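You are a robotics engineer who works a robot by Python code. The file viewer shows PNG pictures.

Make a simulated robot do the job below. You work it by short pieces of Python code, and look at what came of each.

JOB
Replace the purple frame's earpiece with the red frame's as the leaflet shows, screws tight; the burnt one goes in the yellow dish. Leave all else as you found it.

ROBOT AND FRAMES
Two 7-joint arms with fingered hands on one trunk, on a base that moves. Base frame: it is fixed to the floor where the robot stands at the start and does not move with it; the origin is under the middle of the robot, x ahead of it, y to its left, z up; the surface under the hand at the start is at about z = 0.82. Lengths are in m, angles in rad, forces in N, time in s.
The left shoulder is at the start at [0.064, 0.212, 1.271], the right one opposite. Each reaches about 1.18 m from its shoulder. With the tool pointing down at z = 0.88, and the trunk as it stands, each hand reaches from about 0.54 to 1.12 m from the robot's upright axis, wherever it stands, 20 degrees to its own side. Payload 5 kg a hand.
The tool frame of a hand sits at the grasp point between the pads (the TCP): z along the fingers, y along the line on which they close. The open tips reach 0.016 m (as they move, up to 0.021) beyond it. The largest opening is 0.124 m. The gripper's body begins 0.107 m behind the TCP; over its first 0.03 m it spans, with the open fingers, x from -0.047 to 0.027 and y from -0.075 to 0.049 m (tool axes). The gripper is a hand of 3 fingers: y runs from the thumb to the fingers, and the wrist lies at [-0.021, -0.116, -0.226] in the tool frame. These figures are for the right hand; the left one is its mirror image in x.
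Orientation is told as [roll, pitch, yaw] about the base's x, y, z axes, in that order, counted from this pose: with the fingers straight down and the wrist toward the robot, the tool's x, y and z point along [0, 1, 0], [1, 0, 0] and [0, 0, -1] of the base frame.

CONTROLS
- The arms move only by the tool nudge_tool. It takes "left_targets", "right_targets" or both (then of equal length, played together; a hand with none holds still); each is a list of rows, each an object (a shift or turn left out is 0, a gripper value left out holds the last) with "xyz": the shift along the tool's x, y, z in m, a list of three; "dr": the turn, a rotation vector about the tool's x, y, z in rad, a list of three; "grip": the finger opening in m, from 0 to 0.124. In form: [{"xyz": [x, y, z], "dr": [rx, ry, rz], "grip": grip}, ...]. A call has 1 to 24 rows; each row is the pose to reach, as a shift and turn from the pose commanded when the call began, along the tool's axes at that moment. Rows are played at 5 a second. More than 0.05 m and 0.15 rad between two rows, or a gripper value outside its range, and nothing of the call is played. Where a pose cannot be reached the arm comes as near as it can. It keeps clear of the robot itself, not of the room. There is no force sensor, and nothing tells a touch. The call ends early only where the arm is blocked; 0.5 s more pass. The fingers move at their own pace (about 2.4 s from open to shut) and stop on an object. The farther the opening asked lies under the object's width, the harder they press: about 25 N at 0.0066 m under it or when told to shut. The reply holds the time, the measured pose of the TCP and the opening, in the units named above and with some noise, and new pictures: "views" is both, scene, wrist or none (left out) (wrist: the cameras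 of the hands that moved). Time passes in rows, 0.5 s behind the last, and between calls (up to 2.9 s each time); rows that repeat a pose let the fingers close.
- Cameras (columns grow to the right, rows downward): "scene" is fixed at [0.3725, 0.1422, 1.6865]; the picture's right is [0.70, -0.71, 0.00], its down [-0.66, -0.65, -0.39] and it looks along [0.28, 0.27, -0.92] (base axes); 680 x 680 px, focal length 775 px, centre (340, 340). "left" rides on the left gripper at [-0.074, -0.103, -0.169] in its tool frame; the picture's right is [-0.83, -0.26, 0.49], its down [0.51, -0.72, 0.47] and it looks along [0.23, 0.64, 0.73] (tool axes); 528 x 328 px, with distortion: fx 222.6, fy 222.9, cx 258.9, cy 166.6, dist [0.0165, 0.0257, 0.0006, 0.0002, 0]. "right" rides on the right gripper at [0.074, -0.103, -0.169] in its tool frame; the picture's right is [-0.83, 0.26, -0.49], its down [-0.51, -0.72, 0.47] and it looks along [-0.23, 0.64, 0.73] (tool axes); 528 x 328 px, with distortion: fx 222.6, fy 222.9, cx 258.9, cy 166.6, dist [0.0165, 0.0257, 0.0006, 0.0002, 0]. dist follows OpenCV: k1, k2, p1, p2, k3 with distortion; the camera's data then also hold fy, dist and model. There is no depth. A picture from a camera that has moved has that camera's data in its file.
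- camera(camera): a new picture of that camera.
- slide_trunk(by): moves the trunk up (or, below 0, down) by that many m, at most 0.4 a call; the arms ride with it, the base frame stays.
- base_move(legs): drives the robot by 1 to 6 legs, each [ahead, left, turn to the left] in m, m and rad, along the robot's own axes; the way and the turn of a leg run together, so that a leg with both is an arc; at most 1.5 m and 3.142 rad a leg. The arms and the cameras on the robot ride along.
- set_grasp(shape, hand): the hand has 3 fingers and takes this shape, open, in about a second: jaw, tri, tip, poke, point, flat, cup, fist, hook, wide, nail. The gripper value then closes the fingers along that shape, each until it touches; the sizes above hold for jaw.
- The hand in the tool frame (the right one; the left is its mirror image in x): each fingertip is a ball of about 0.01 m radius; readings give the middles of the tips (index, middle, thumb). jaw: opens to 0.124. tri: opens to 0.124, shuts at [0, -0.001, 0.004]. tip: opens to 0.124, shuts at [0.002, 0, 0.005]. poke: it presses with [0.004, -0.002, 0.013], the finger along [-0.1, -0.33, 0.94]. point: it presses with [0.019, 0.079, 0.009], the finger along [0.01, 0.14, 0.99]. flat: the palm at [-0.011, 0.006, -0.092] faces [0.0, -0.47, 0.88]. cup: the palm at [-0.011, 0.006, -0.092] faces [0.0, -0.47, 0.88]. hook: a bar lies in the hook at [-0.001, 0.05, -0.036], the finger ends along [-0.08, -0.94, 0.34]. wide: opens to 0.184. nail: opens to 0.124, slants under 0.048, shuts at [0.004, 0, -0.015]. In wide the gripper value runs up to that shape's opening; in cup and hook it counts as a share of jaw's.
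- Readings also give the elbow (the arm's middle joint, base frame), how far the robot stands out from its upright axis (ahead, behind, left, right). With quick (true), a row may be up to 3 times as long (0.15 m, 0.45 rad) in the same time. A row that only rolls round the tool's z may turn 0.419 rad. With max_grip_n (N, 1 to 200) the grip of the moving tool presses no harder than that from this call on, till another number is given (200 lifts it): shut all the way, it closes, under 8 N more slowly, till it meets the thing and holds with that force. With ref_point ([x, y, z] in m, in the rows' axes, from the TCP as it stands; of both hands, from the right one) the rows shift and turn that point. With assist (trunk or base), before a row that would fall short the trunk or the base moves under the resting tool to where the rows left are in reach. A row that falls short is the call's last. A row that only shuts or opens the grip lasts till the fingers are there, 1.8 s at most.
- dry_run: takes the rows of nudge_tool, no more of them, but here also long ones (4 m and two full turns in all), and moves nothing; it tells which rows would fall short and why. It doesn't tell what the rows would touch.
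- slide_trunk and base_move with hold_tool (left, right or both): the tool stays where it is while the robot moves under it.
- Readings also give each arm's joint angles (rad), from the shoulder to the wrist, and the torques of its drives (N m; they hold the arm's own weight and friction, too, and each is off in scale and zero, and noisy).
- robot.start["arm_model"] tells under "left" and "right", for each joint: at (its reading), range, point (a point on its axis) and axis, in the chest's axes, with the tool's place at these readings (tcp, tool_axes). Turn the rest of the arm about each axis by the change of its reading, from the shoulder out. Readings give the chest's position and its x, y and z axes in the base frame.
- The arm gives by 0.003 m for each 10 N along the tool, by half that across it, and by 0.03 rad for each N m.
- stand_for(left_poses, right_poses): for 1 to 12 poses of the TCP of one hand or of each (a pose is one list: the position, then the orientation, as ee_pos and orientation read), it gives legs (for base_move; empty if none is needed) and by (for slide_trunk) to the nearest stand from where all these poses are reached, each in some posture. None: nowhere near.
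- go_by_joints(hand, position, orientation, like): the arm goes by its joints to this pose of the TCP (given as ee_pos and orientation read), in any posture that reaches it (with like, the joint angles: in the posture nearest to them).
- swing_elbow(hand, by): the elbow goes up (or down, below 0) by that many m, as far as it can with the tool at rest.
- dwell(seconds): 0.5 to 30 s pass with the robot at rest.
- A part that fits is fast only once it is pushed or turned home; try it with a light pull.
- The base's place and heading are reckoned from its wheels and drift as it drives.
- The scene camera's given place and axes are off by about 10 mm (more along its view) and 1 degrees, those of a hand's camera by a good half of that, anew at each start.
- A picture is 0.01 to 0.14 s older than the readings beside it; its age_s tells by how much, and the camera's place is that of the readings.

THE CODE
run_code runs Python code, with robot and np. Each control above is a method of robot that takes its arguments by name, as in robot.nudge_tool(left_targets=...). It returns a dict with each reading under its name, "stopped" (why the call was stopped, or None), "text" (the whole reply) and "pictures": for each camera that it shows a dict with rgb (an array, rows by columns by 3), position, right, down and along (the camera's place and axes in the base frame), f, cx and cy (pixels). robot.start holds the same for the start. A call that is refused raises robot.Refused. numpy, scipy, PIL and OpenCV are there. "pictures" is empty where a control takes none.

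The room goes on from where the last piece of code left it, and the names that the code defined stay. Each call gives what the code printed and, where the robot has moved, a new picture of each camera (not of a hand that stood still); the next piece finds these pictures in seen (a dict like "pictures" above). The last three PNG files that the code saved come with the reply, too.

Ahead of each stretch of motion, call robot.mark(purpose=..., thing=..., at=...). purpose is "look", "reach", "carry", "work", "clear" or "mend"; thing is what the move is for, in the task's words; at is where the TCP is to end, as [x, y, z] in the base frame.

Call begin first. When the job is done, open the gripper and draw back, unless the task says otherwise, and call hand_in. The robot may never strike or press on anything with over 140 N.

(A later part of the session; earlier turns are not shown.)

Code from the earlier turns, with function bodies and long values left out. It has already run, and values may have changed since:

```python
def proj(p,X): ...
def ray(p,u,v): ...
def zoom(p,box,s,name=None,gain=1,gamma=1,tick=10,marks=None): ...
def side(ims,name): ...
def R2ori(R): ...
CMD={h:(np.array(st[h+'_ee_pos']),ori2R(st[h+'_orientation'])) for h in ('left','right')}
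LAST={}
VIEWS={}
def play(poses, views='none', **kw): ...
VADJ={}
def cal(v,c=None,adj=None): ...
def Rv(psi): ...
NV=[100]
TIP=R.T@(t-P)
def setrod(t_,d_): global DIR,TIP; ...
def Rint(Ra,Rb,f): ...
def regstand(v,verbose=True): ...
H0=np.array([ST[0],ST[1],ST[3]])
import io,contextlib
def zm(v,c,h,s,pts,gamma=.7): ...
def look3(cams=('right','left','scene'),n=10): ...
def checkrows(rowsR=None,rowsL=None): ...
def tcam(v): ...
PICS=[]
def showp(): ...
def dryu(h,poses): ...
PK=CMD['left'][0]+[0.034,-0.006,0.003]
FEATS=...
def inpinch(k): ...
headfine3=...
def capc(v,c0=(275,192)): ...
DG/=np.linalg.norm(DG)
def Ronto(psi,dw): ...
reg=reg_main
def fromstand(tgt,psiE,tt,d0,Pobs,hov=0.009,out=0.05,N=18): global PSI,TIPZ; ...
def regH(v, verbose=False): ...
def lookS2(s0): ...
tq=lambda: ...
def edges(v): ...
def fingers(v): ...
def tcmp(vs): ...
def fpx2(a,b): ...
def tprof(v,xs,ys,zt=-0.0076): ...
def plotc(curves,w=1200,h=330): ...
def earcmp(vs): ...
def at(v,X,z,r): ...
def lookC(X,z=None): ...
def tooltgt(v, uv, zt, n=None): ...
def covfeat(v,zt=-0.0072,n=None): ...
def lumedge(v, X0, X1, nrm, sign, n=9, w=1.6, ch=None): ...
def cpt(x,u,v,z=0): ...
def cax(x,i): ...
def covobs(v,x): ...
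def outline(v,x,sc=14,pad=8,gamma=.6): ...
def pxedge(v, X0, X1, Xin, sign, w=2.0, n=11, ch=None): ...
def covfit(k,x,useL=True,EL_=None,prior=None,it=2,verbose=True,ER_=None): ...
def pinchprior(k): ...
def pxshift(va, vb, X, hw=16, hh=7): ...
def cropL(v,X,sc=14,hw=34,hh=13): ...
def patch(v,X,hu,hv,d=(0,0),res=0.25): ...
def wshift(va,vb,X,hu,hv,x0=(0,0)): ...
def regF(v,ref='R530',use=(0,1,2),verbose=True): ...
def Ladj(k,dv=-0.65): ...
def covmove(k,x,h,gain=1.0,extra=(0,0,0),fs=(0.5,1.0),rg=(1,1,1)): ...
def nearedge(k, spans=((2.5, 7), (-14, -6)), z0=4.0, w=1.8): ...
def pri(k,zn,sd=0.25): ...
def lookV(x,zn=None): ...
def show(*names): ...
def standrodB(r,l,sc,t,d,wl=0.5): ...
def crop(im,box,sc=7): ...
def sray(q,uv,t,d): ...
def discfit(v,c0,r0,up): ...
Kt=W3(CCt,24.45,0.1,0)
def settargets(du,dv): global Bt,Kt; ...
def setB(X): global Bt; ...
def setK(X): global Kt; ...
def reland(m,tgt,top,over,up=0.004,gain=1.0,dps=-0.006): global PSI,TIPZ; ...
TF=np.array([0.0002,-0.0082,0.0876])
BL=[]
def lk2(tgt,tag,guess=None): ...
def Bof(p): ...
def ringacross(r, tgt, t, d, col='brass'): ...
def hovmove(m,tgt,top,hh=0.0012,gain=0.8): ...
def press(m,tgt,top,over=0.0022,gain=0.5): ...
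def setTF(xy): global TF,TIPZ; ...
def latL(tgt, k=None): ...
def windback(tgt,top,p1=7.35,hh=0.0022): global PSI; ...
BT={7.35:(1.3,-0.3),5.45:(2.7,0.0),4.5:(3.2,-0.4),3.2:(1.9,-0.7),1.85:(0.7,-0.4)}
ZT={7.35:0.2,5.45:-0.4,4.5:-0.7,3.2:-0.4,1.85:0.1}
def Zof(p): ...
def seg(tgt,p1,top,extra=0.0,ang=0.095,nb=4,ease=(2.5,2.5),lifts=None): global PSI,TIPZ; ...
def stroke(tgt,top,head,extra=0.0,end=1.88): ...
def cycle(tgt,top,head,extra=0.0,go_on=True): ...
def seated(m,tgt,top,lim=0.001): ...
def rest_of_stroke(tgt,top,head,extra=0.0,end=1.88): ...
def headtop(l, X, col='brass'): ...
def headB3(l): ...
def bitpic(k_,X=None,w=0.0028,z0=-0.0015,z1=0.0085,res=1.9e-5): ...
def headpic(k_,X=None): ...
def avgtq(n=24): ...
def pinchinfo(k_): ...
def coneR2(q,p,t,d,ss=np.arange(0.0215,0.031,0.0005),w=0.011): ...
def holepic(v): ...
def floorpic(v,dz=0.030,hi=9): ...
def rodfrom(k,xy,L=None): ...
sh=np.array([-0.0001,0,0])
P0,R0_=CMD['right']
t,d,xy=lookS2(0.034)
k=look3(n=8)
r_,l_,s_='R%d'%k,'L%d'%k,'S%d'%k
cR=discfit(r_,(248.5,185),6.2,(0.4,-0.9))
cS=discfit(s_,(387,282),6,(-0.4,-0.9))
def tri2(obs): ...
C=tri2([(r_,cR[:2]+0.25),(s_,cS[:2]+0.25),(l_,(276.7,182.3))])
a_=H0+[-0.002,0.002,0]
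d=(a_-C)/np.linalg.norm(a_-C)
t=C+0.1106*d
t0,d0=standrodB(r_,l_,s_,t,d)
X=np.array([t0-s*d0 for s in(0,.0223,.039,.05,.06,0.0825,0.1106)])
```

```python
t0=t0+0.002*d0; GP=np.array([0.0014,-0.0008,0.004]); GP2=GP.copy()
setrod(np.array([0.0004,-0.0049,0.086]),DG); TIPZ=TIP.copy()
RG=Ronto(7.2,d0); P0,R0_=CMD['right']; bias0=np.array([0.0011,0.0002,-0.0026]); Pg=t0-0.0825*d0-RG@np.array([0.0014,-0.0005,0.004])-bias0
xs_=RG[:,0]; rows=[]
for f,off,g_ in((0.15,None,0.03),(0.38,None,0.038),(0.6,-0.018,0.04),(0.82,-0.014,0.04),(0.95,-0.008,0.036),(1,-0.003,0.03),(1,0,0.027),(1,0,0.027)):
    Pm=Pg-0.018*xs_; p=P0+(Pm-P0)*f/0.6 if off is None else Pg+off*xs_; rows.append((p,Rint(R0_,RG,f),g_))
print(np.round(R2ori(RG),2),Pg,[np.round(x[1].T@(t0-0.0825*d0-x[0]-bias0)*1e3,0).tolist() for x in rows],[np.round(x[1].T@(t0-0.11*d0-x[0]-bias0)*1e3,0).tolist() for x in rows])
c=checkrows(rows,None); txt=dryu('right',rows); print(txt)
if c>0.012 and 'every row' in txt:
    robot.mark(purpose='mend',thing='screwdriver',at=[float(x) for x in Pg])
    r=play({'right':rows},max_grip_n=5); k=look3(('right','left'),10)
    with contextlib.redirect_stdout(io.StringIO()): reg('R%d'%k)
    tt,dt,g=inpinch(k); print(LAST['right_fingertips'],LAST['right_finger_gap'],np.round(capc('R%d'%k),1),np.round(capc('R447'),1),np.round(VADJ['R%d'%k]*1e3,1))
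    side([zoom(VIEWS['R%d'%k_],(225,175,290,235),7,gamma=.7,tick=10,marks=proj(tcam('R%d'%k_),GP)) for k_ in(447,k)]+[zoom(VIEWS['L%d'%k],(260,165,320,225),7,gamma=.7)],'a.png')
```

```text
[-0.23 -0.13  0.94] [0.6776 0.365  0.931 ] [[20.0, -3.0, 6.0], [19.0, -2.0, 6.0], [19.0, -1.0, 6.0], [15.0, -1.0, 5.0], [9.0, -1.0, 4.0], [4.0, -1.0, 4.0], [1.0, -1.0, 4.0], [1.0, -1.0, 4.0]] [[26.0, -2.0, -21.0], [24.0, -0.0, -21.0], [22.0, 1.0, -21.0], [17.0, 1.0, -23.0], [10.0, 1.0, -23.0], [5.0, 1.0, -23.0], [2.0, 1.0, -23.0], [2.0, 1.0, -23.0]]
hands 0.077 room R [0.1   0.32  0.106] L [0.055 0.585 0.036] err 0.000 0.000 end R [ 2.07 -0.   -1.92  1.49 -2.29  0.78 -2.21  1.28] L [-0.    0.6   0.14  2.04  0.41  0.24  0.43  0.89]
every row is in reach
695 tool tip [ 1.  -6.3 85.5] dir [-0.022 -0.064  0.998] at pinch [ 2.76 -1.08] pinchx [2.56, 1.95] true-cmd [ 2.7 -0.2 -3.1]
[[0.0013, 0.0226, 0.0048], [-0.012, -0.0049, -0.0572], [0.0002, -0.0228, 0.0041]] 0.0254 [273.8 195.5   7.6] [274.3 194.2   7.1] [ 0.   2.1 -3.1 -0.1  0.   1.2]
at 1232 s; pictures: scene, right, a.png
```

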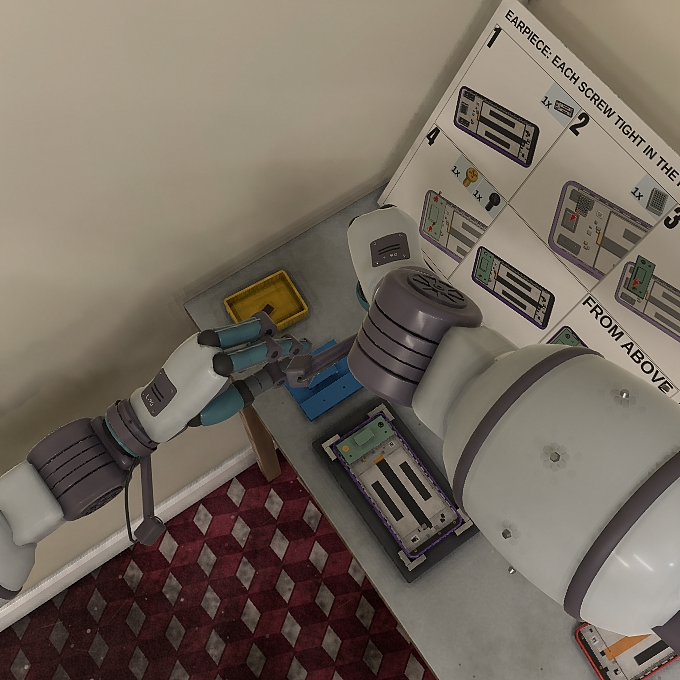

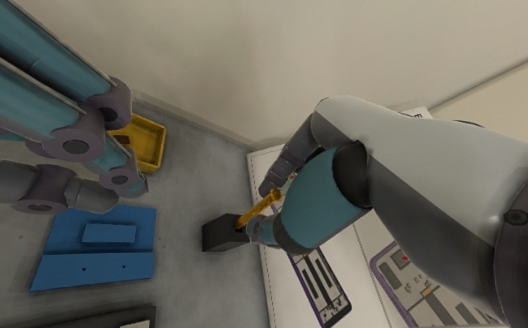

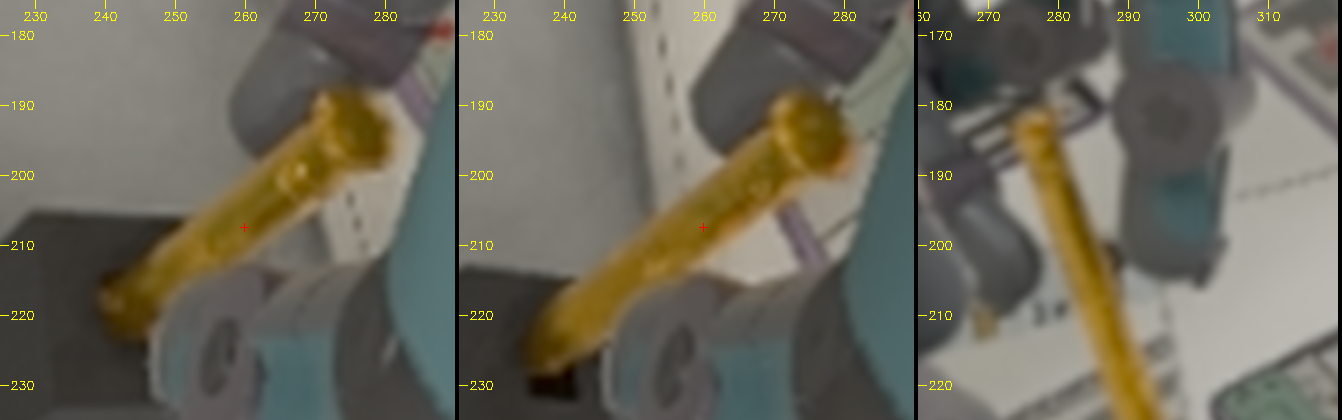

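```python
P0,R0_=CMD['right']; P1=P0+R0_@np.array([0.0013,0.0,0])
r=play({'right':[(P1,R0_,0.021),(P1,R0_,0.0)]},max_grip_n=5); print(LAST['right_fingertips'],LAST['right_finger_gap'])
r=play({'right':[(P1,R0_,0.0)]},max_grip_n=11); print(LAST['right_fingertips'],LAST['right_finger_gap'])
k=look3(('right','left'),12)
with contextlib.redirect_stdout(io.StringIO()): reg('R%d'%k)
tt,dt,g=inpinch(k); print([np.round(capc('R%d'%k_),1) for k_ in(402,448,501,517,k)],pinchinfo(k))
side([zoom(VIEWS['R%d'%k_],(225,175,290,235),7,gamma=.7,tick=10,marks=proj(tcam('R%d'%k_),GP)) for k_ in(517,k)]+[zoom(VIEWS['L%d'%k],(260,165,320,225),7,gamma=.7)],'a.png')
```

```text
[[0.003, 0.0119, 0.0053], [-0.0131, -0.0051, -0.0623], [0.0, -0.0126, 0.0041]] 0.0051
[[0.004, 0.0122, 0.0052], [-0.013, -0.0039, -0.0696], [0.0004, -0.0125, 0.0028]] 0.005
696 tool tip [-0.4 -5.8 87.7] dir [-0.023 -0.063  0.998] at pinch [ 1.48 -0.5 ] pinchx [2.42, 1.91] true-cmd [ 1.9 -0.5 -0.9]
[array([276.5, 194.5,   7. ]), array([274.8, 194.5,   7.3]), array([275.3, 197.2,   7.2]), array([275.8, 194.5,   7.3]), array([274.2, 193.1,   7.4])] (np.float64(1.886303567058519), 2.2, array([274.2317, 193.0979,   7.4413]))
at 1235 s; pictures: scene, right, a.png
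```

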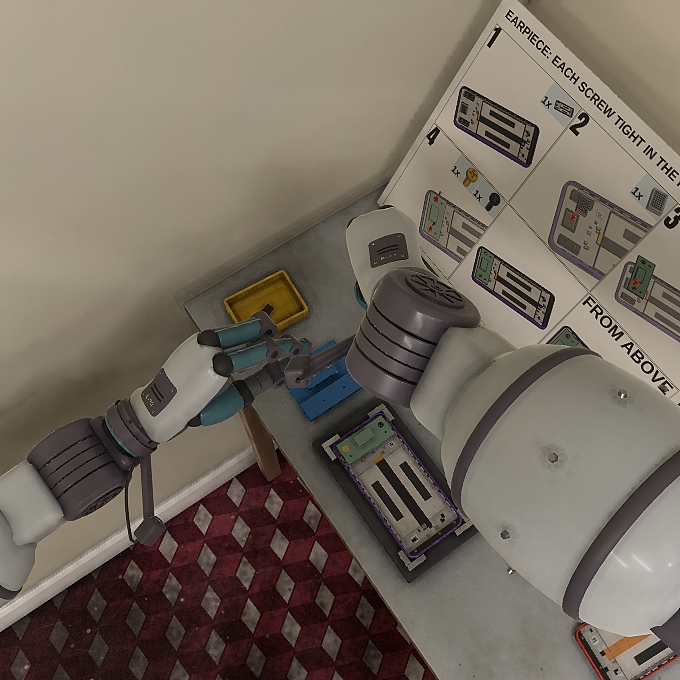

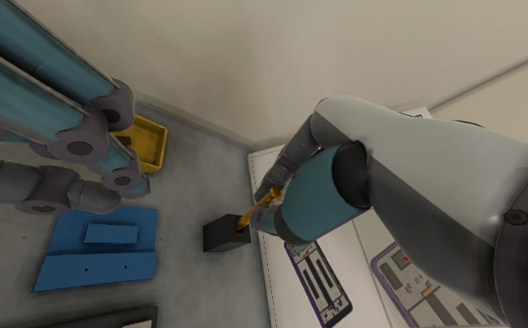

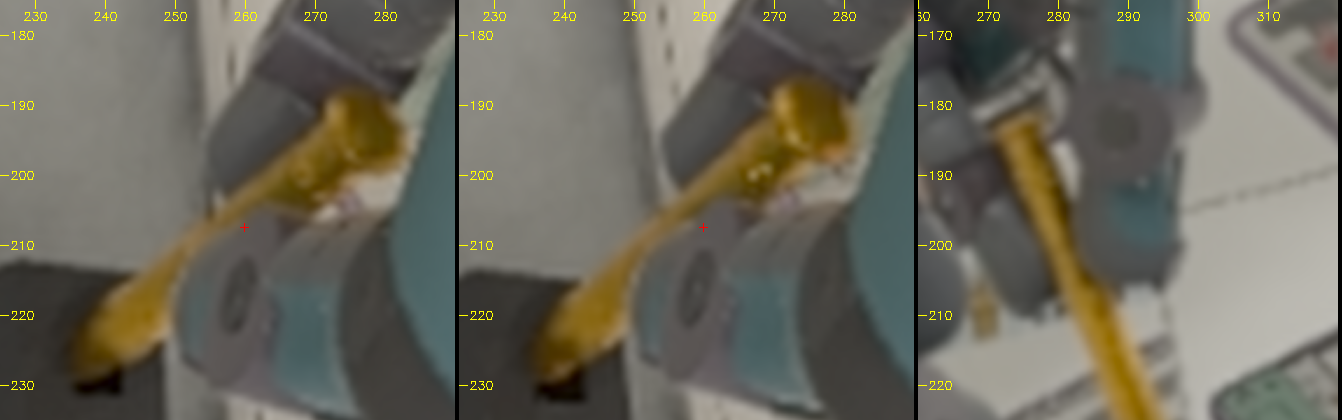

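```python
for k_ in list(range(640,690,2))+[696]:
    if 'R%d'%k_ in VIEWS:
        try:
            lg=VIEWS['R%d'%k_]['log']; x_,f_,c_=pinchinfo(k_); print(k_,'t%.0f'%lg['t'],'gap',lg['right_finger_gap'],'x %.1f mid %.1f'%(x_,f_),np.round(c_,1),lg['right_fingertips'][0],lg['right_fingertips'][2],'psi %.1f'%(lg['right_orientation'][2]%(2*np.pi)))
        except Exception as e: print(k_,e)
```

```text
640 t1090 gap 0.0054 x -204.3 mid 4.2 [ 274.7  240.9 -331.7] [0.0057, 0.0128, -0.0142] [0.0026, -0.0143, -0.0166] psi 1.4
642 t1091 gap 0.0054 x -204.3 mid 4.2 [ 274.7  240.9 -331.7] [0.0057, 0.0128, -0.0142] [0.0026, -0.0143, -0.0166] psi 1.3
644 t1095 gap 0.0113 x -211.4 mid 3.6 [ 274.7  240.9 -331.7] [0.0053, 0.0163, -0.0143] [0.002, -0.0159, -0.0157] psi 1.3
646 t1104 gap 0.0046 x 1.0 mid 1.6 [275.5 196.7   7.1] [0.0027, 0.0101, 0.0055] [0.0004, -0.0139, 0.0037] psi 0.9
648 t1109 gap 0.0043 x 0.7 mid 1.9 [275.7 196.2   7.1] [0.0027, 0.0101, 0.0055] [0.0011, -0.0134, 0.0024] psi 1.0
650 t1112 gap 0.0033 x 1.0 mid 2.5 [275.2 195.5   7.1] [0.0041, 0.0114, 0.0042] [0.0009, -0.0136, 0.0037] psi 0.9
652 t1114 gap 0.0034 x 1.0 mid 2.5 [275.6 195.2   7. ] [0.0041, 0.0114, 0.0042] [0.0009, -0.0136, 0.0037] psi 0.9
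654 t1116 gap 0.0035 x 1.1 mid 1.1 [275.8 195.3   7. ] [0.0021, 0.0103, 0.0049] [0.0, -0.0132, 0.0034] psi 0.9
656 t1123 gap 0.0035 x 0.7 mid 1.1 [275.7 195.6   7.6] [0.0021, 0.0103, 0.0049] [0.0, -0.0132, 0.0034] psi 4.5
658 t1125 gap 0.0035 x 0.5 mid 1.1 [276.2 195.8   7.7] [0.0021, 0.0103, 0.0049] [0.0, -0.0132, 0.0034] psi 4.5
660 t1129 gap 0.0036 x 1.7 mid 1.3 [274.5 194.7   7.3] [0.0021, 0.0103, 0.0049] [0.0005, -0.0133, 0.0026] psi 3.2
662 t1137 gap 0.0031 x 0.8 mid 1.0 [274.9 195.7   7.1] [0.0021, 0.0103, 0.0049] [-0.0001, -0.0126, 0.0028] psi 1.1
664 t1143 gap 0.0031 x 1.2 mid 1.0 [275.1 195.    7. ] [0.0021, 0.0103, 0.0049] [-0.0001, -0.0126, 0.0028] psi 5.5
666 t1152 gap 0.0035 x 1.3 mid 1.1 [274.7 195.2   7.1] [0.0021, 0.0103, 0.0049] [0.0001, -0.0132, 0.0033] psi 1.9
668 t1158 gap 0.0035 x 1.4 mid 1.1 [274.3 195.2   7.1] [0.0021, 0.0103, 0.0049] [0.0001, -0.0132, 0.0033] psi 1.1
670 t1167 gap 0.0038 x 0.7 mid 1.1 [274.7 195.3   8. ] [0.0021, 0.0103, 0.0049] [0.0001, -0.0127, 0.0031] psi 3.6
672 t1176 gap 0.0039 x 1.5 mid 0.8 [273.7 195.4   7.2] [0.0021, 0.0103, 0.0049] [-0.0005, -0.0136, 0.0029] psi 1.1
674 t1178 gap 0.0042 x 1.5 mid 0.8 [273.9 195.    7. ] [0.0021, 0.0103, 0.0049] [-0.0005, -0.0136, 0.0029] psi 1.1
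676 t1187 gap 0.0052 x 0.4 mid 0.8 [275.  195.9   8. ] [0.0021, 0.0103, 0.0049] [-0.0005, -0.0136, 0.0029] psi 3.6
678 t1197 gap 0.0037 x 1.5 mid 1.6 [273.2 195.6   7.2] [0.0021, 0.0103, 0.0049] [0.0012, -0.0132, 0.0024] psi 1.1
680 t1200 gap 0.0037 x 1.4 mid 0.8 [273.9 194.8   7.1] [0.0021, 0.0103, 0.0049] [-0.0004, -0.013, 0.0033] psi 0.1
682 t1206 gap 0.0032 x -0.1 mid 0.8 [274.8 195.9   8.5] [0.0021, 0.0103, 0.0049] [-0.0004, -0.013, 0.0033] psi 4.5
684 t1211 gap 0.0037 x 1.3 mid 0.8 [273.6 194.4   7.4] [0.0021, 0.0103, 0.0049] [-0.0004, -0.013, 0.0033] psi 2.8
686 t1216 gap 0.0034 x 1.6 mid 1.6 [274.7 194.1   6.9] [0.0043, 0.0096, 0.0052] [-0.0011, -0.0125, 0.0025] psi 1.5
688 t1222 gap 0.0034 x 4.8 mid 2.2 [271.  194.8   7.3] [0.0028, 0.0093, 0.0051] [0.0016, -0.0137, 0.0029] psi 1.1
696 t1235 gap 0.005 x 1.9 mid 2.2 [274.2 193.1   7.4] [0.004, 0.0122, 0.0052] [0.0004, -0.0125, 0.0028] psi 0.9
at 1235 s; pictures: none, as the robot has not moved
```

```python
P0,R0_=CMD['right']; P1=P0+R0_@np.array([0.0011,0.0003,-0.0005])
r=play({'right':[(P0,R0_,0.017),(P1,R0_,0.017),(P1,R0_,0.017),(P1,R0_,0.0)]},max_grip_n=5); print(LAST['right_fingertips'],LAST['right_finger_gap'])
r=play({'right':[(P1,R0_,0.0)]},max_grip_n=11); print(LAST['right_fingertips'],LAST['right_finger_gap'])
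k=look3(('right','left'),12)
with contextlib.redirect_stdout(io.StringIO()): reg('R%d'%k)
tt,dt,g=inpinch(k); print([np.round(capc('R%d'%k_),1) for k_ in(646,k)],pinchinfo(k))
side([zoom(VIEWS['R%d'%k_],(225,175,290,235),7,gamma=.7,tick=10,marks=proj(tcam('R%d'%k_),GP)) for k_ in(646,k)]+[zoom(VIEWS['L%d'%k],(260,165,320,225),7,gamma=.7)],'a.png')
```

```text
[[0.0048, 0.0086, 0.0041], [-0.0131, -0.0039, -0.0639], [0.0006, -0.0125, 0.0032]] 0.0032
[[0.0044, 0.0074, 0.0064], [-0.0125, -0.0035, -0.0706], [0.0006, -0.0125, 0.0032]] 0.0009
697 tool tip [-1.4 -6.2 88. ] dir [-0.023 -0.064  0.998] at pinch [ 0.51 -0.81] pinchx [1.74, 1.23] true-cmd [ 2.  -0.6 -1.1]
[array([275.5, 196.7,   7.1]), array([274.5, 194.4,   7.3])] (np.float64(2.048728907697168), 2.5, array([274.4885, 194.421 ,   7.346 ]))
at 1238 s; pictures: scene, right, a.png
```

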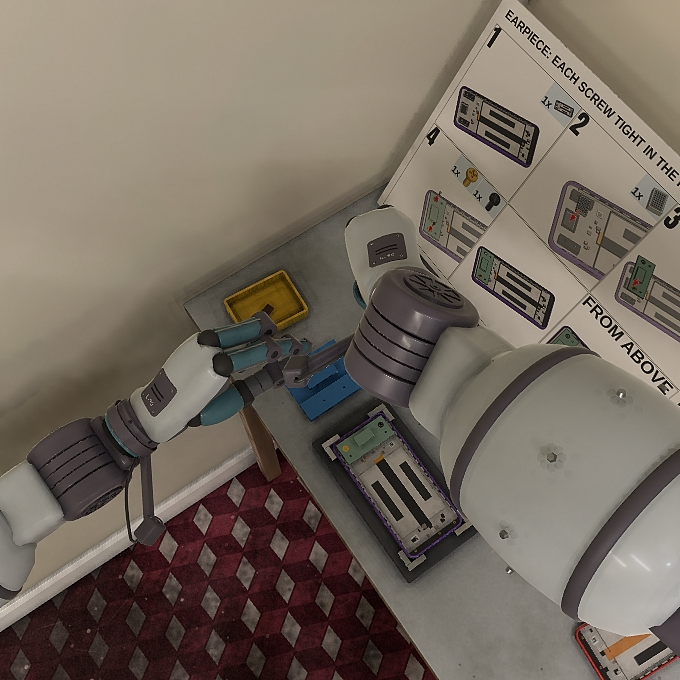

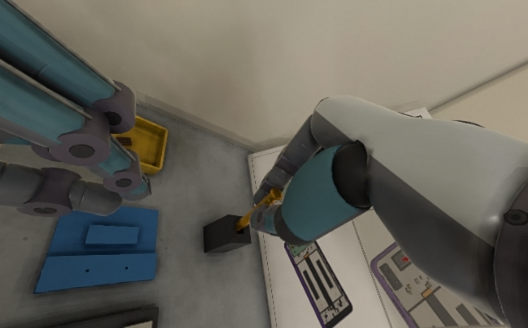

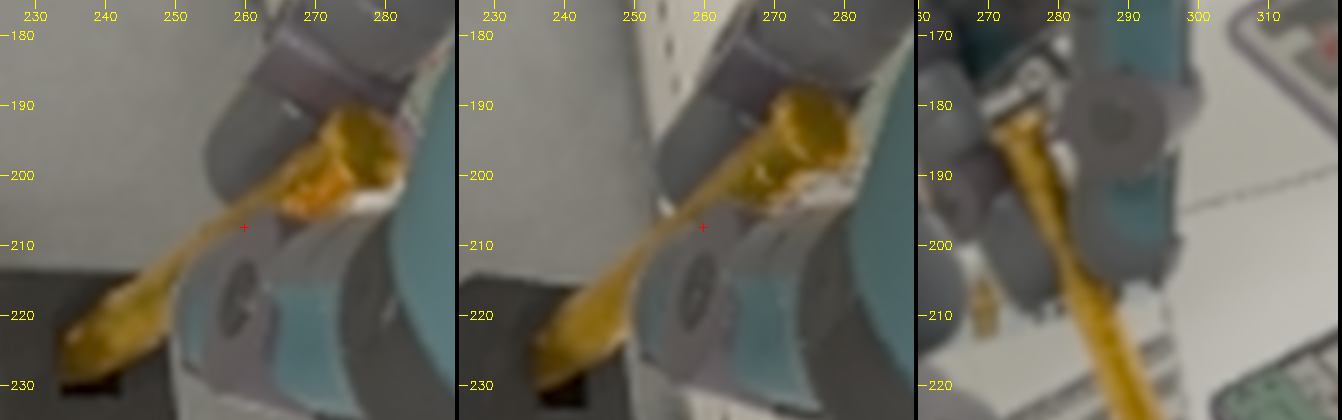

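```python
P0,R0_=CMD['right']
r=play({'right':[(P0-d0*0.002,R0_,0.0),(P0-d0*0.004,R0_,0.0)]},max_grip_n=16); print(LAST['right_fingertips'],LAST['right_finger_gap'])
k=look3(('right','left'),12); print(LAST['right_fingertips'],LAST['right_finger_gap'])
print([np.round(capc('R%d'%k_),1) for k_ in(648,697,k)],pinchinfo(k))
side([zoom(VIEWS['R%d'%k_],(225,175,290,235),7,gamma=.7,tick=10,marks=proj(tcam('R%d'%k_),GP)) for k_ in(648,k)]+[zoom(VIEWS['L%d'%k],(260,165,320,225),7,gamma=.7)],'a.png')
```

```text
[[0.003, 0.008, 0.0049], [-0.0119, -0.0031, -0.0704], [0.0006, -0.0125, 0.0032]] 0.001
[[0.003, 0.008, 0.0049], [-0.0119, -0.0031, -0.0704], [0.0006, -0.0125, 0.0032]] 0.001
[array([275.7, 196.2,   7.1]), array([274.5, 194.4,   7.3]), array([274.6, 194.8,   7.1])] (np.float64(1.5228623989122596), 1.8, array([274.6035, 194.7889,   7.1353]))
at 1239 s; pictures: scene, a.png
```

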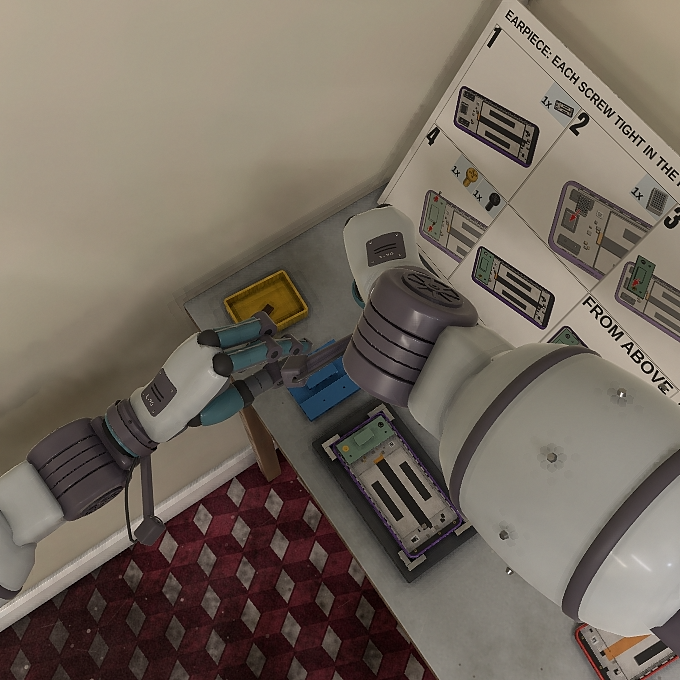

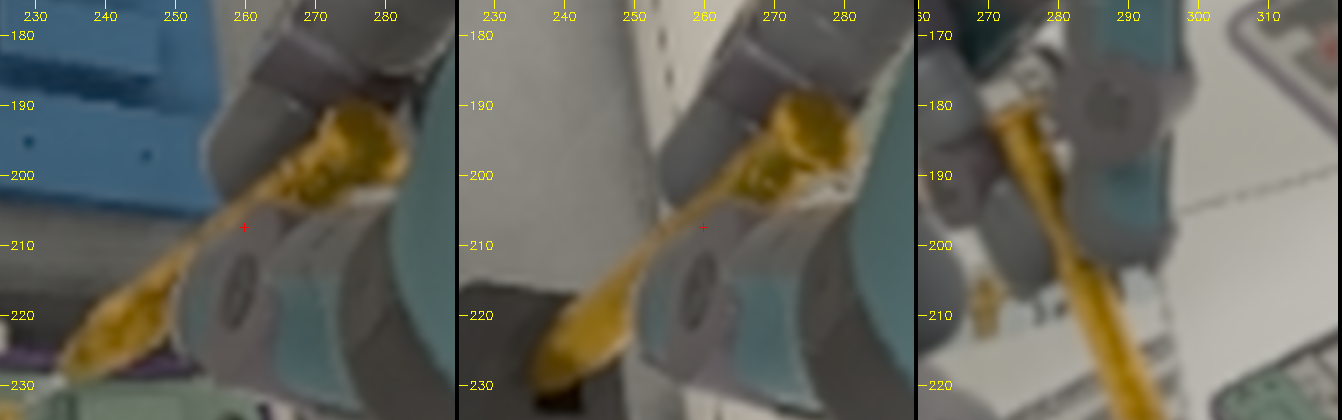

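```python
GP=np.array([0.0012,-0.0012,0.004]); GP2=GP.copy(); LR='L449'; FEATL=FEATS
fromstand(Kt,7.33,np.array([-0.0012,-0.0066,0.0872]),d0,PK,N=13,out=0.046,hov=0.008)
setTF((-1.2,-6.6)); PICS.clear(); m=lk2(Kt,'over'); l='L%d'%(NV[0]+100); headfine3(l); showp(); print(LAST['right_fingertips'], LAST['right_finger_gap'], LAST['stopped'], pinchinfo(NV[0]+100))
```

```text
hands 0.042 room R [0.096 0.32  0.112] L [0.048 0.585 0.033] err 0.000 0.000 end R [ 2.09  0.24 -1.89  1.78 -2.03  0.66 -2.36  1.29] L [0.25 0.59 0.02 1.88 0.4  0.19 0.42 0.87]
over   699 t1244 psi 7.33 tip [ 0.3 -2.7  9. ] tool [-3.6 -8.  86.6] pinch [0.5 0. ] bias [-0.1 -1.5 -2.2] lean [-0.005 -0.034] el 1.29 q6 0.66
       lumped [ 1.3 -3.9 -1.4] tool norm [-3.9 -7.6] cap [274.6 194.4] tq 44.55 19.28
L699 head (array([-0.  ,  0.11]), np.float64(0.995)) shank -0.04 ring (array([-0.06,  0.1 ]), np.float64(0.991)) frame (array([-0.01,  0.08]), np.float64(0.995))
[[0.003, 0.008, 0.0049], [-0.0119, -0.0031, -0.0704], [0.0, -0.0115, 0.0029]] 0.0009 None (np.float64(1.5024118591968518), 1.5, array([274.6453, 194.4238,   7.288 ]))
at 1243 s; pictures: scene, right, left, a.png
```

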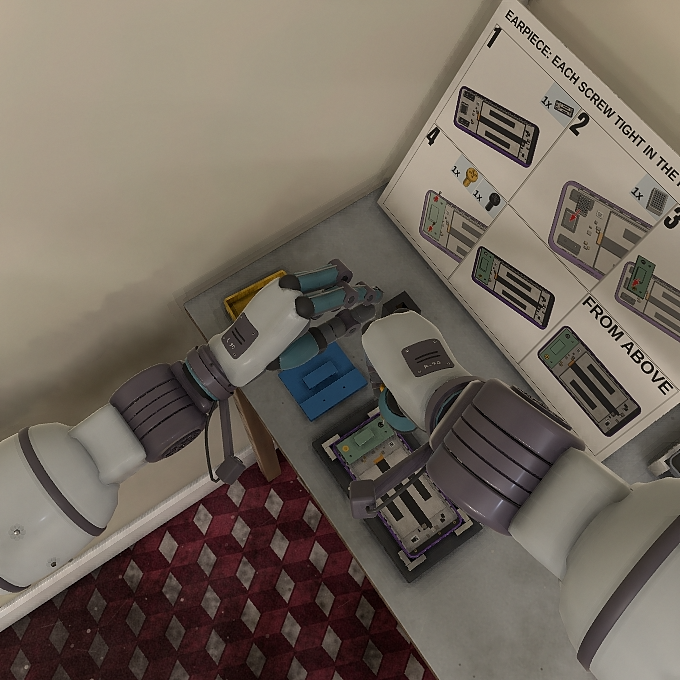

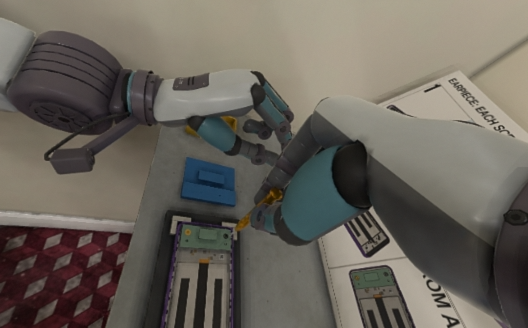

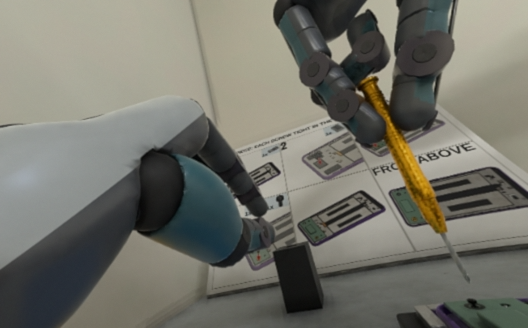

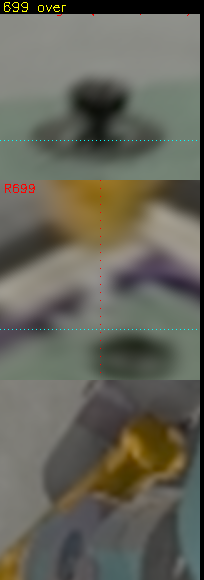

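```python
GP=np.array([0.0008,-0.0005,0.004]); GP2=GP.copy(); setTF((-3.9,-7.6)); top=0.0024
robot.mark(purpose='work',thing='black screw',at=[float(x) for x in Kt+[0,0,0.09]])
P0,R0_=CMD['right']; c0=P0+R0_@TF; g=np.r_[Kt[:2]-Bof(7.35),Kt[2]+top+0.0022+0.0024]; rows=[]
for f,fz in((0.35,0.1),(0.75,0.4),(1,0.75),(1,1)):
    Rr=Rint(R0_,Rv(7.35),f); c=c0+(g-c0)*np.array([f,f,fz]); rows.append((c-Rr@TF,Rr,None))
play({'right':rows}); PSI=7.35; m=lk2(Kt,'hover',Kt+[0,0,top+0.0022]); headfine3('L%d'%(NV[0]+100)); showp()
```

```text
hover  700 t1244 psi 7.35 tip [-0.5 -0.8  6. ] tool [-3.3 -8.4 86. ] pinch [ 0.6 -0.4] bias [ 1.7 -0.6 -2.6] lean [-0.014 -0.007] el 1.28 q6 0.62
       lumped [ 0.8 -1.1 -1. ] tool norm [-3.8 -7.8] cap [274.7 194.5] tq 42.79 19.3
L700 head (array([-0.11,  0.11]), np.float64(0.994)) shank -0.07 ring (array([-0.11,  0.14]), np.float64(0.977)) frame (array([-0.07,  0.11]), np.float64(0.99))
at 1245 s; pictures: scene, right, a.png
```

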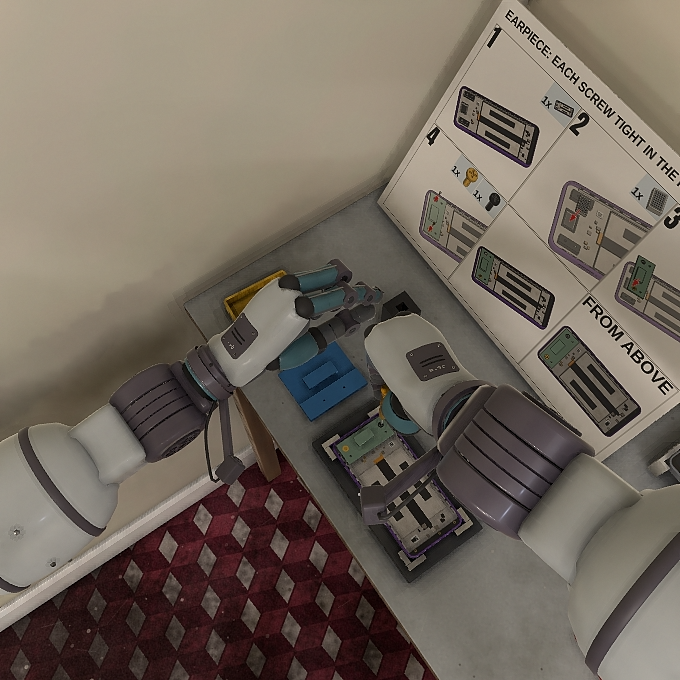

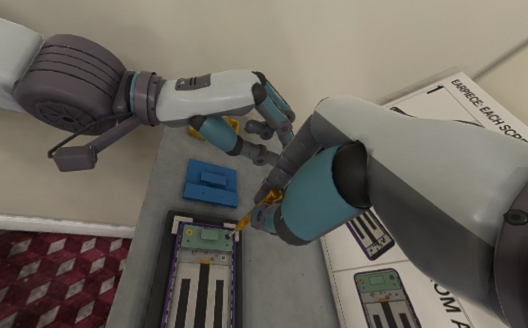

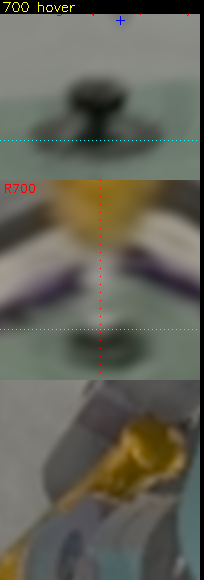

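```python
TZ=0.0863
def setTF(xy):
    global TF,TIPZ
    TF=np.array([xy[0]*1e-3,xy[1]*1e-3,TZ]); setrod(TF,TF-GP); TIPZ=TF.copy()
setTF((-3.4,-8.2))
m=hovmove(m,Kt,top,0.001,gain=0.7); k=NV[0]+100; headfine3('L%d'%k); showp(); side([bitpic(k,Kt)],'b.png')
```

```text
hover  701 t1245 psi 7.35 tip [-0.6 -0.7  4. ] tool [-3.3 -8.3 85.9] pinch [0.2 0.4] bias [ 1.3 -1.1 -2.1] lean [-0.023 -0.011] el 1.28 q6 0.62
       lumped [ 1.1 -1.2 -1.7] tool norm [-3.4 -8.1] cap [274.7 194.5] tq 42.77 19.59
L701 head (array([-0.12,  0.13]), np.float64(0.991)) shank -0.09 ring (array([-0.11,  0.2 ]), np.float64(0.964)) frame (array([-0.05,  0.18]), np.float64(0.994))
at 1245 s; pictures: scene, a.png, b.png
```

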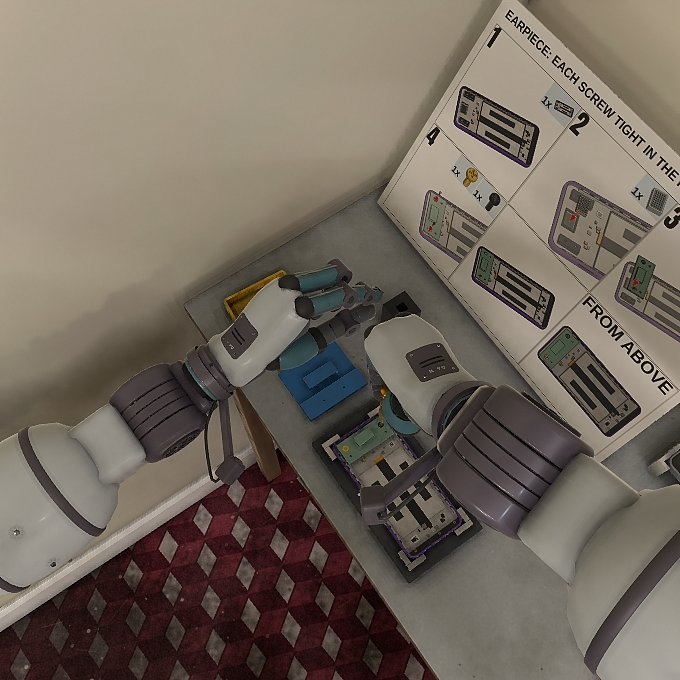

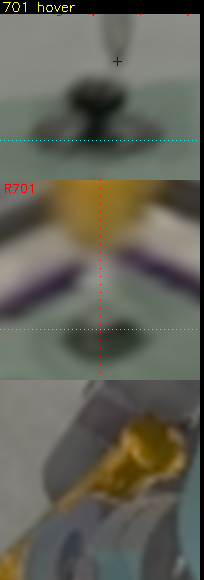

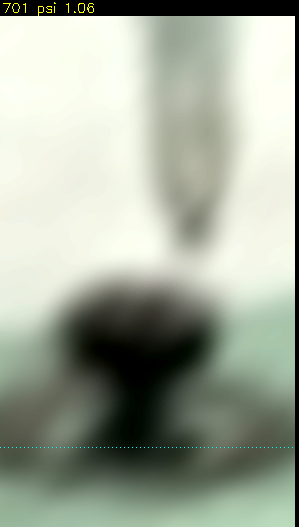

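```python
m=hovmove(m,Kt,top,0.0011,gain=0.9); k=NV[0]+100; headfine3('L%d'%k); showp(); side([bitpic(k,Kt)],'b.png')
```

```text
hover  702 t1246 psi 7.35 tip [ 0.  -0.3  2.8] tool [-3.3 -8.5 86.7] pinch [0.2 0.6] bias [ 1.5 -1.2 -1.9] lean [-0.026 -0.015] el 1.28 q6 0.62
       lumped [ 1.2 -1.4 -2.4] tool norm [-3.2 -8.7] cap [274.7 194.3] tq 42.21 20.32
L702 head (array([-0.05,  0.07]), np.float64(0.977)) shank -0.09 ring (array([-0.13,  0.17]), np.float64(0.963)) frame (array([-0.02,  0.11]), np.float64(0.994))
at 1246 s; pictures: scene, a.png, b.png
```

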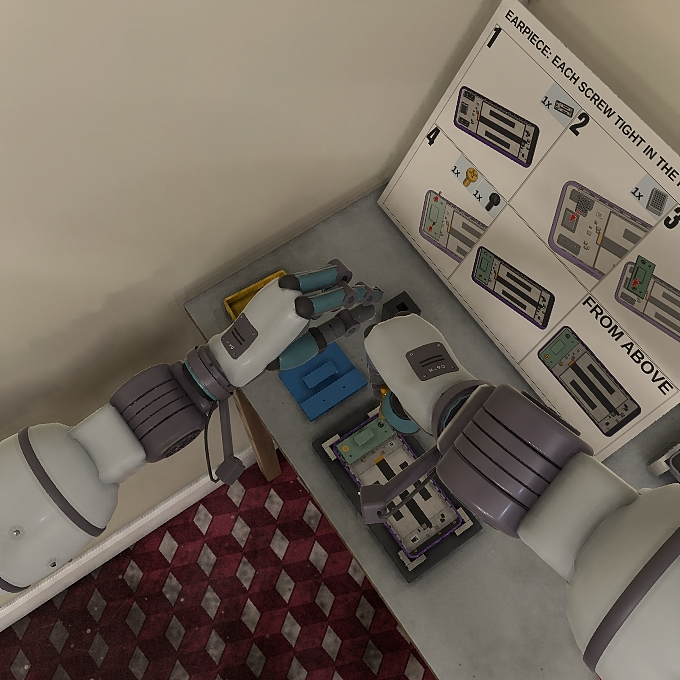

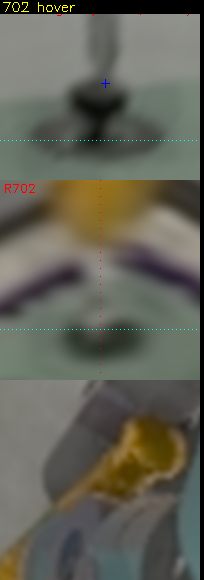

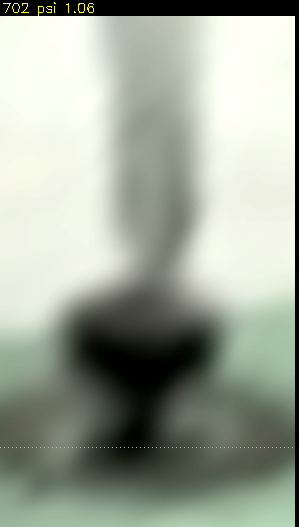

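```python
m=press(m,Kt,top,over=0.0026,gain=0.5); k=NV[0]+100; headfine3('L%d'%k); showp(); side([bitpic(k,Kt)],'b.png')
for b_ in BL[-42:]: print(b_[0],b_[1],'%.2f'%b_[2],np.round(b_[3]*1e3,1),np.round(b_[4][:2]*1e3,1),np.round(b_[5]*1e3,1))
print(ZT)
```

```text
press  703 t1246 psi 7.35 tip [ 0.3 -0.4  2.5] tool [-4.  -8.2 86.9] pinch [0.3 1.2] bias [ 1.  -1.4  0.9] lean [-0.017 -0.021] el 1.28 q6 0.61
       lumped [ 1.5 -1.6  0.3] tool norm [-3.8 -8.4] cap [274.6 193.6] tq 40.6 16.68
L703 head (array([-0.11, -0.14]), np.float64(0.964)) shank -0.07 ring (array([-0.17,  0.1 ]), np.float64(0.963)) frame (array([-0.01,  0.15]), np.float64(0.986))
656 turn 4.50 [ 1.6 -1.  -2.3] [-1.5 -7.7] [-1.5 -1.6  0.1]
657 hover 4.50 [ 2.5  0.2 -1.6] [-0.6 -8.3] [0.5 0.9 4.5]
658 hover 4.50 [ 2.4 -0.2 -1. ] [-0.7 -8.2] [ 0.1 -0.1  3.6]
659 press 4.50 [ 2.1 -0.7  0.9] [-1.2 -7.8] [-0.3 -0.6  2. ]
661 turn 1.88 [ 0.3  0.4 -0. ] [-1.3 -6. ] [-0.5  0.8  1.9]
662 back 7.35 [ 1.2 -1.  -3.3] [-1.2 -8.5] [ 0.  -0.4  3.5]
663 press 7.35 [ 1.4  0.1 -0.8] [-2.  -8.4] [0.1 0.  1.9]
664 turn 5.45 [2.3 0.5 0.2] [-1.1 -8.2] [-0.4  0.5  1.8]
666 turn 1.88 [-0.   0.1 -0.2] [-1.7 -8. ] [-0.7  0.5  1.7]
667 back 7.35 [ 1.3 -0.6 -2.8] [-1.8 -8.5] [-0.  -0.3  3.9]
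668 press 7.35 [ 0.9 -0.7 -0.5] [-2.  -8.6] [-0.4 -0.3  1.6]
669 turn 5.45 [1.6 1.  0.3] [-1.7 -9.5] [-1.1  1.   1.7]
671 turn 1.88 [ 0.5 -0.7 -0.4] [-1.7 -7.4] [-0.2 -0.3  1.3]
672 back 7.35 [ 2.1 -0.8 -2.9] [-2.3 -9.2] [ 0.8 -0.5  3.5]
673 hover 7.35 [ 1.2 -0.7 -3.4] [-2.2 -9.2] [-0.6 -0.1  1.9]
674 press 7.35 [ 1.4 -0.8 -1.2] [-3.1 -8.6] [-0.3 -0.2  1.2]
675 turn 5.45 [ 2.   0.7 -0.1] [-1.5 -8.9] [-0.7  0.7  1. ]
677 turn 1.88 [-0.   0.6 -0.5] [-2.5 -6.7] [-0.8  1.   1. ]
678 back 7.35 [ 0.9 -0.9 -3.9] [-1.8 -9.9] [-0.4 -0.6  2.1]
679 press 7.35 [ 1.3 -1.  -1.1] [ -3. -10.] [-0.1 -0.9  1. ]
681 turn 5.45 [1.5 0.6 0.2] [ -2.3 -11. ] [-1.2  0.6  0.9]
682 turn 4.50 [2.5 0.1 0.5] [ -3.3 -11.5] [-0.7  0.5  0.8]
685 turn 1.88 [ 0.   0.  -0.3] [-3.  -9.3] [-0.7  0.4  0.7]
686 tight 1.46 [0.3 0.  1.5] [-2.2 -9.9] [-0.2  0.2  0.7]
687 lift 1.46 [-1.6  5.5 -1.9] [ 1.5 -3.9] [-2.   5.7  8.3]
688 over 7.35 [-0.9 -4.8 -3.6] [ 1.9 -7.9] [-2.2 -4.5  4.9]
699 over 7.33 [ 1.3 -3.9 -1.4] [-3.9 -7.6] [ 0.3 -2.7  9. ]
700 hover 7.35 [ 0.8 -1.1 -1. ] [-3.8 -7.8] [-0.5 -0.8  6. ]
701 hover 7.35 [ 1.1 -1.2 -1.7] [-3.4 -8.1] [-0.6 -0.7  4. ]
702 hover 7.35 [ 1.2 -1.4 -2.4] [-3.2 -8.7] [ 0.  -0.3  2.8]
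703 press 7.35 [ 1.5 -1.6  0.3] [-3.8 -8.4] [ 0.3 -0.4  2.5]
{7.35: 0.2, 5.45: -0.4, 4.5: -0.7, 3.2: -0.4, 1.85: 0.1}
at 1247 s; pictures: scene, a.png, b.png
```

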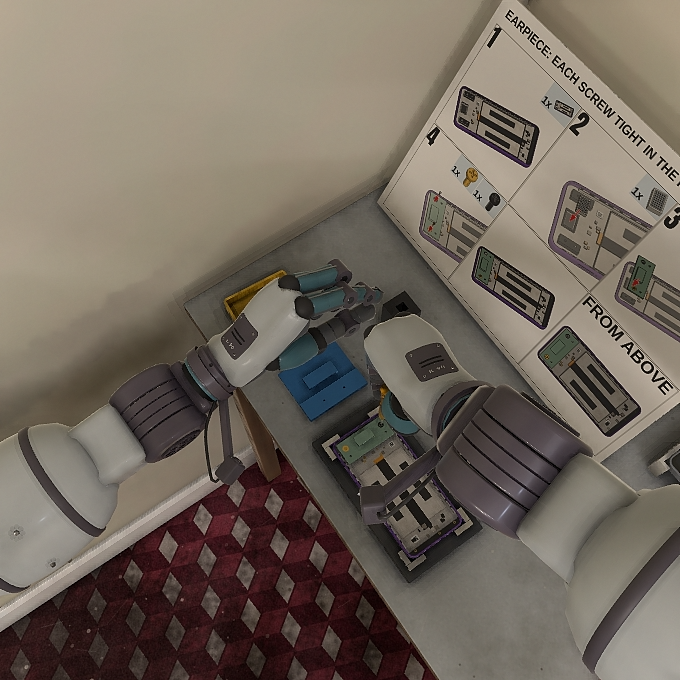

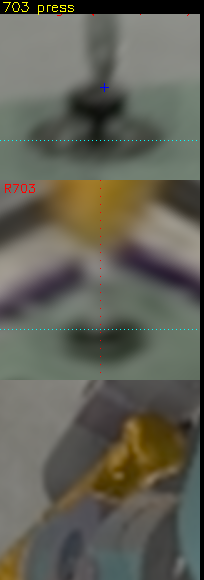

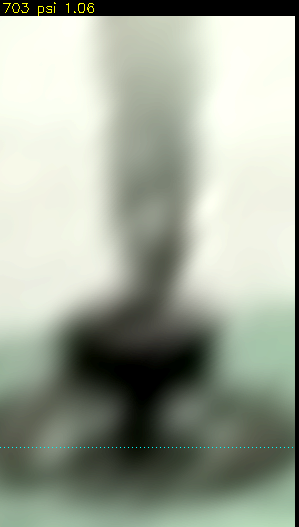

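```python
BT[7.35]=(1.3,-1.2); BT[5.45]=(2.5,-0.1); setTF((-3.5,-8.4))
m,ok=stroke(Kt,0.0023,headfine3); print(ok,LAST['right_fingertips']); showp()
```

```text
turn   704 t1251 psi 5.45 tip [-0.2  0.   2.5] tool [-3.8 -8.2 86.2] pinch [1.4 0.1] bias [2.4 0.2 0.4] lean [-0.015  0.001] el 1.20 q6 2.01
       lumped [ 2.3 -0.1  0.6] tool norm [-3.8 -8.2] cap [274.2 193. ] tq 37.37 16.08
L704 head (array([-0.01, -0.17]), np.float64(0.967)) shank -0.05 ring (array([-0.12,  0.05]), np.float64(0.958)) frame (array([0.07, 0.16]), np.float64(0.984))
lat    705 psi 3.62 right -0.15 cap [273.9 192.9] tq 41.61 10.39
L705 head (array([-0.08, -0.44]), np.float64(0.961)) shank -0.04 ring (array([-0.16,  0.  ]), np.float64(0.963)) frame (array([0.  , 0.01]), np.float64(0.994))
turn   706 t1261 psi 1.88 tip [-0.1 -0.   2.4] tool [-4.3 -7.9 85.1] pinch [1.2 0.1] bias [-0.1 -1.1 -1. ] lean [0.004 0.003] el 1.21 q6 0.90
       lumped [ 0.6 -0.4  0.2] tool norm [-4.6 -7.4] cap [274.3 193.2] tq 42.67 17.07
L706 head (array([-0.06, -0.45]), np.float64(0.963)) shank -0.1 ring (array([-0.11,  0.1 ]), np.float64(0.966)) frame (array([0.04, 0.09]), np.float64(0.992))
True [[0.0026, 0.0077, 0.0059], [-0.0119, -0.0031, -0.0704], [0.001, -0.0123, 0.0028]]
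at 1261 s; pictures: scene, right, a.png
```

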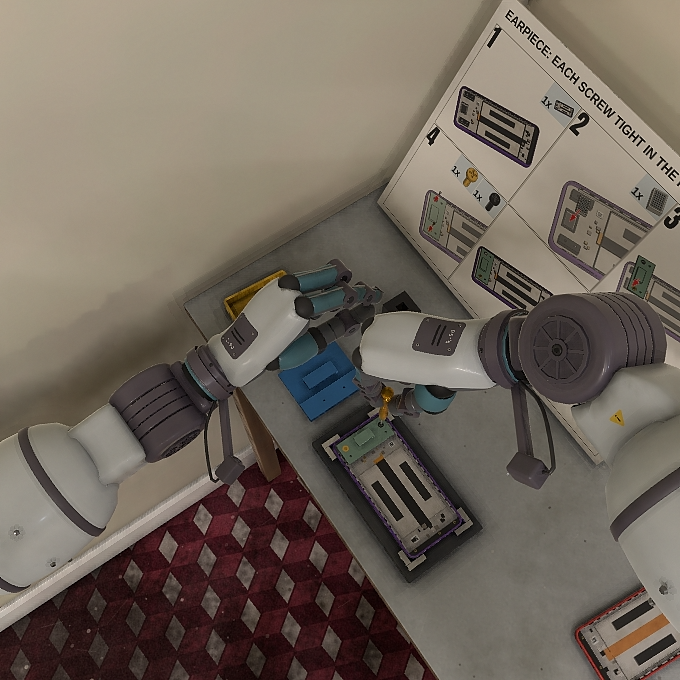

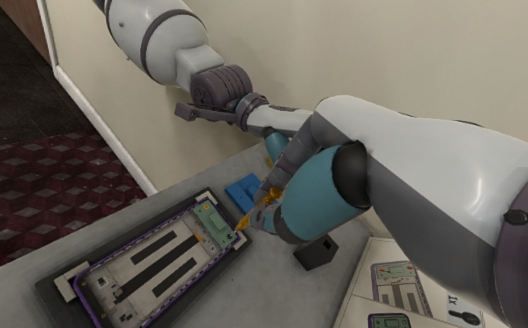

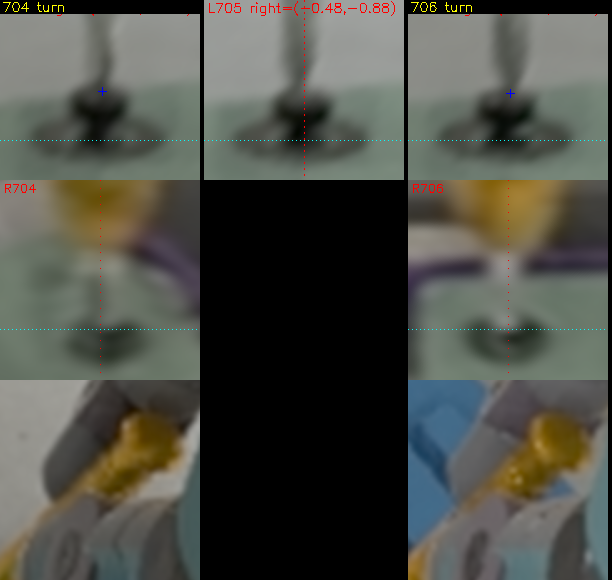

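```python
setTF((-3.9,-8.2)); m,ok=cycle(Kt,0.0021,headfine3); print(ok,LAST['right_fingertips'],pinchinfo(NV[0]+100)); showp()
```

```text
back   707 t1266 psi 7.35 tip [ 1.6 -0.1  3. ] tool [-6.  -8.1 87.5] pinch [0.7 0.7] bias [ 1.  -0.5 -2.6] lean [ 0.013 -0.021] el 1.28 q6 0.60
       lumped [ 2.9 -1.3 -3.9] tool norm [-5.6 -8.5] cap [272.7 194.3] tq 41.97 19.86
L707 head (array([-0.1 , -0.26]), np.float64(0.986)) shank -0.1 ring (array([-0.15,  0.13]), np.float64(0.969)) frame (array([-0.03,  0.11]), np.float64(0.992))
GRIP SHIFTED
False [[0.0026, 0.0077, 0.0059], [-0.0119, -0.0031, -0.0704], [0.001, -0.0123, 0.0028]] (np.float64(2.215018010828763), 1.8, array([272.7373, 194.2617,   7.5126]))
at 1266 s; pictures: scene, right, a.png
```

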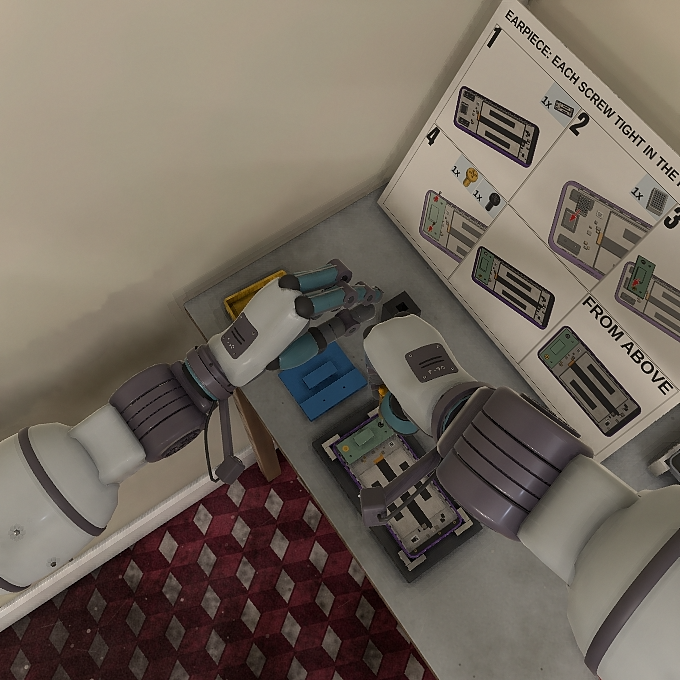

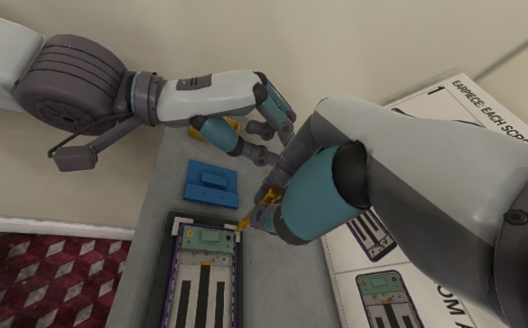

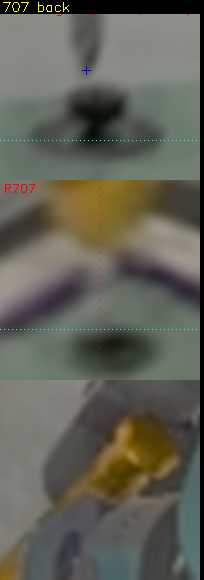

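```python
GP=np.array([0.0014,0.0,0.004]); GP2=GP.copy(); setTF((-5.7,-8.4)); top=0.0021
m=hovmove(m,Kt,top,0.001,gain=0.65); k=NV[0]+100; headfine3('L%d'%k); showp(); side([bitpic(k,Kt)],'b.png')
```

```text
hover  708 t1266 psi 7.35 tip [ 0.5 -0.7  3.1] tool [-5.9 -8.6 86.8] pinch [0.8 0.5] bias [ 1.3 -0.8 -3.1] lean [ 0.011 -0.023] el 1.28 q6 0.60
       lumped [ 1.3 -0.9 -3.7] tool norm [-5.7 -8.8] cap [272.7 194.2] tq 42.84 19.56
L708 head (array([-0.1 , -0.22]), np.float64(0.982)) shank -0.16 ring (array([-0.1 ,  0.16]), np.float64(0.964)) frame (array([-0.02,  0.14]), np.float64(0.992))
at 1266 s; pictures: scene, a.png, b.png
```

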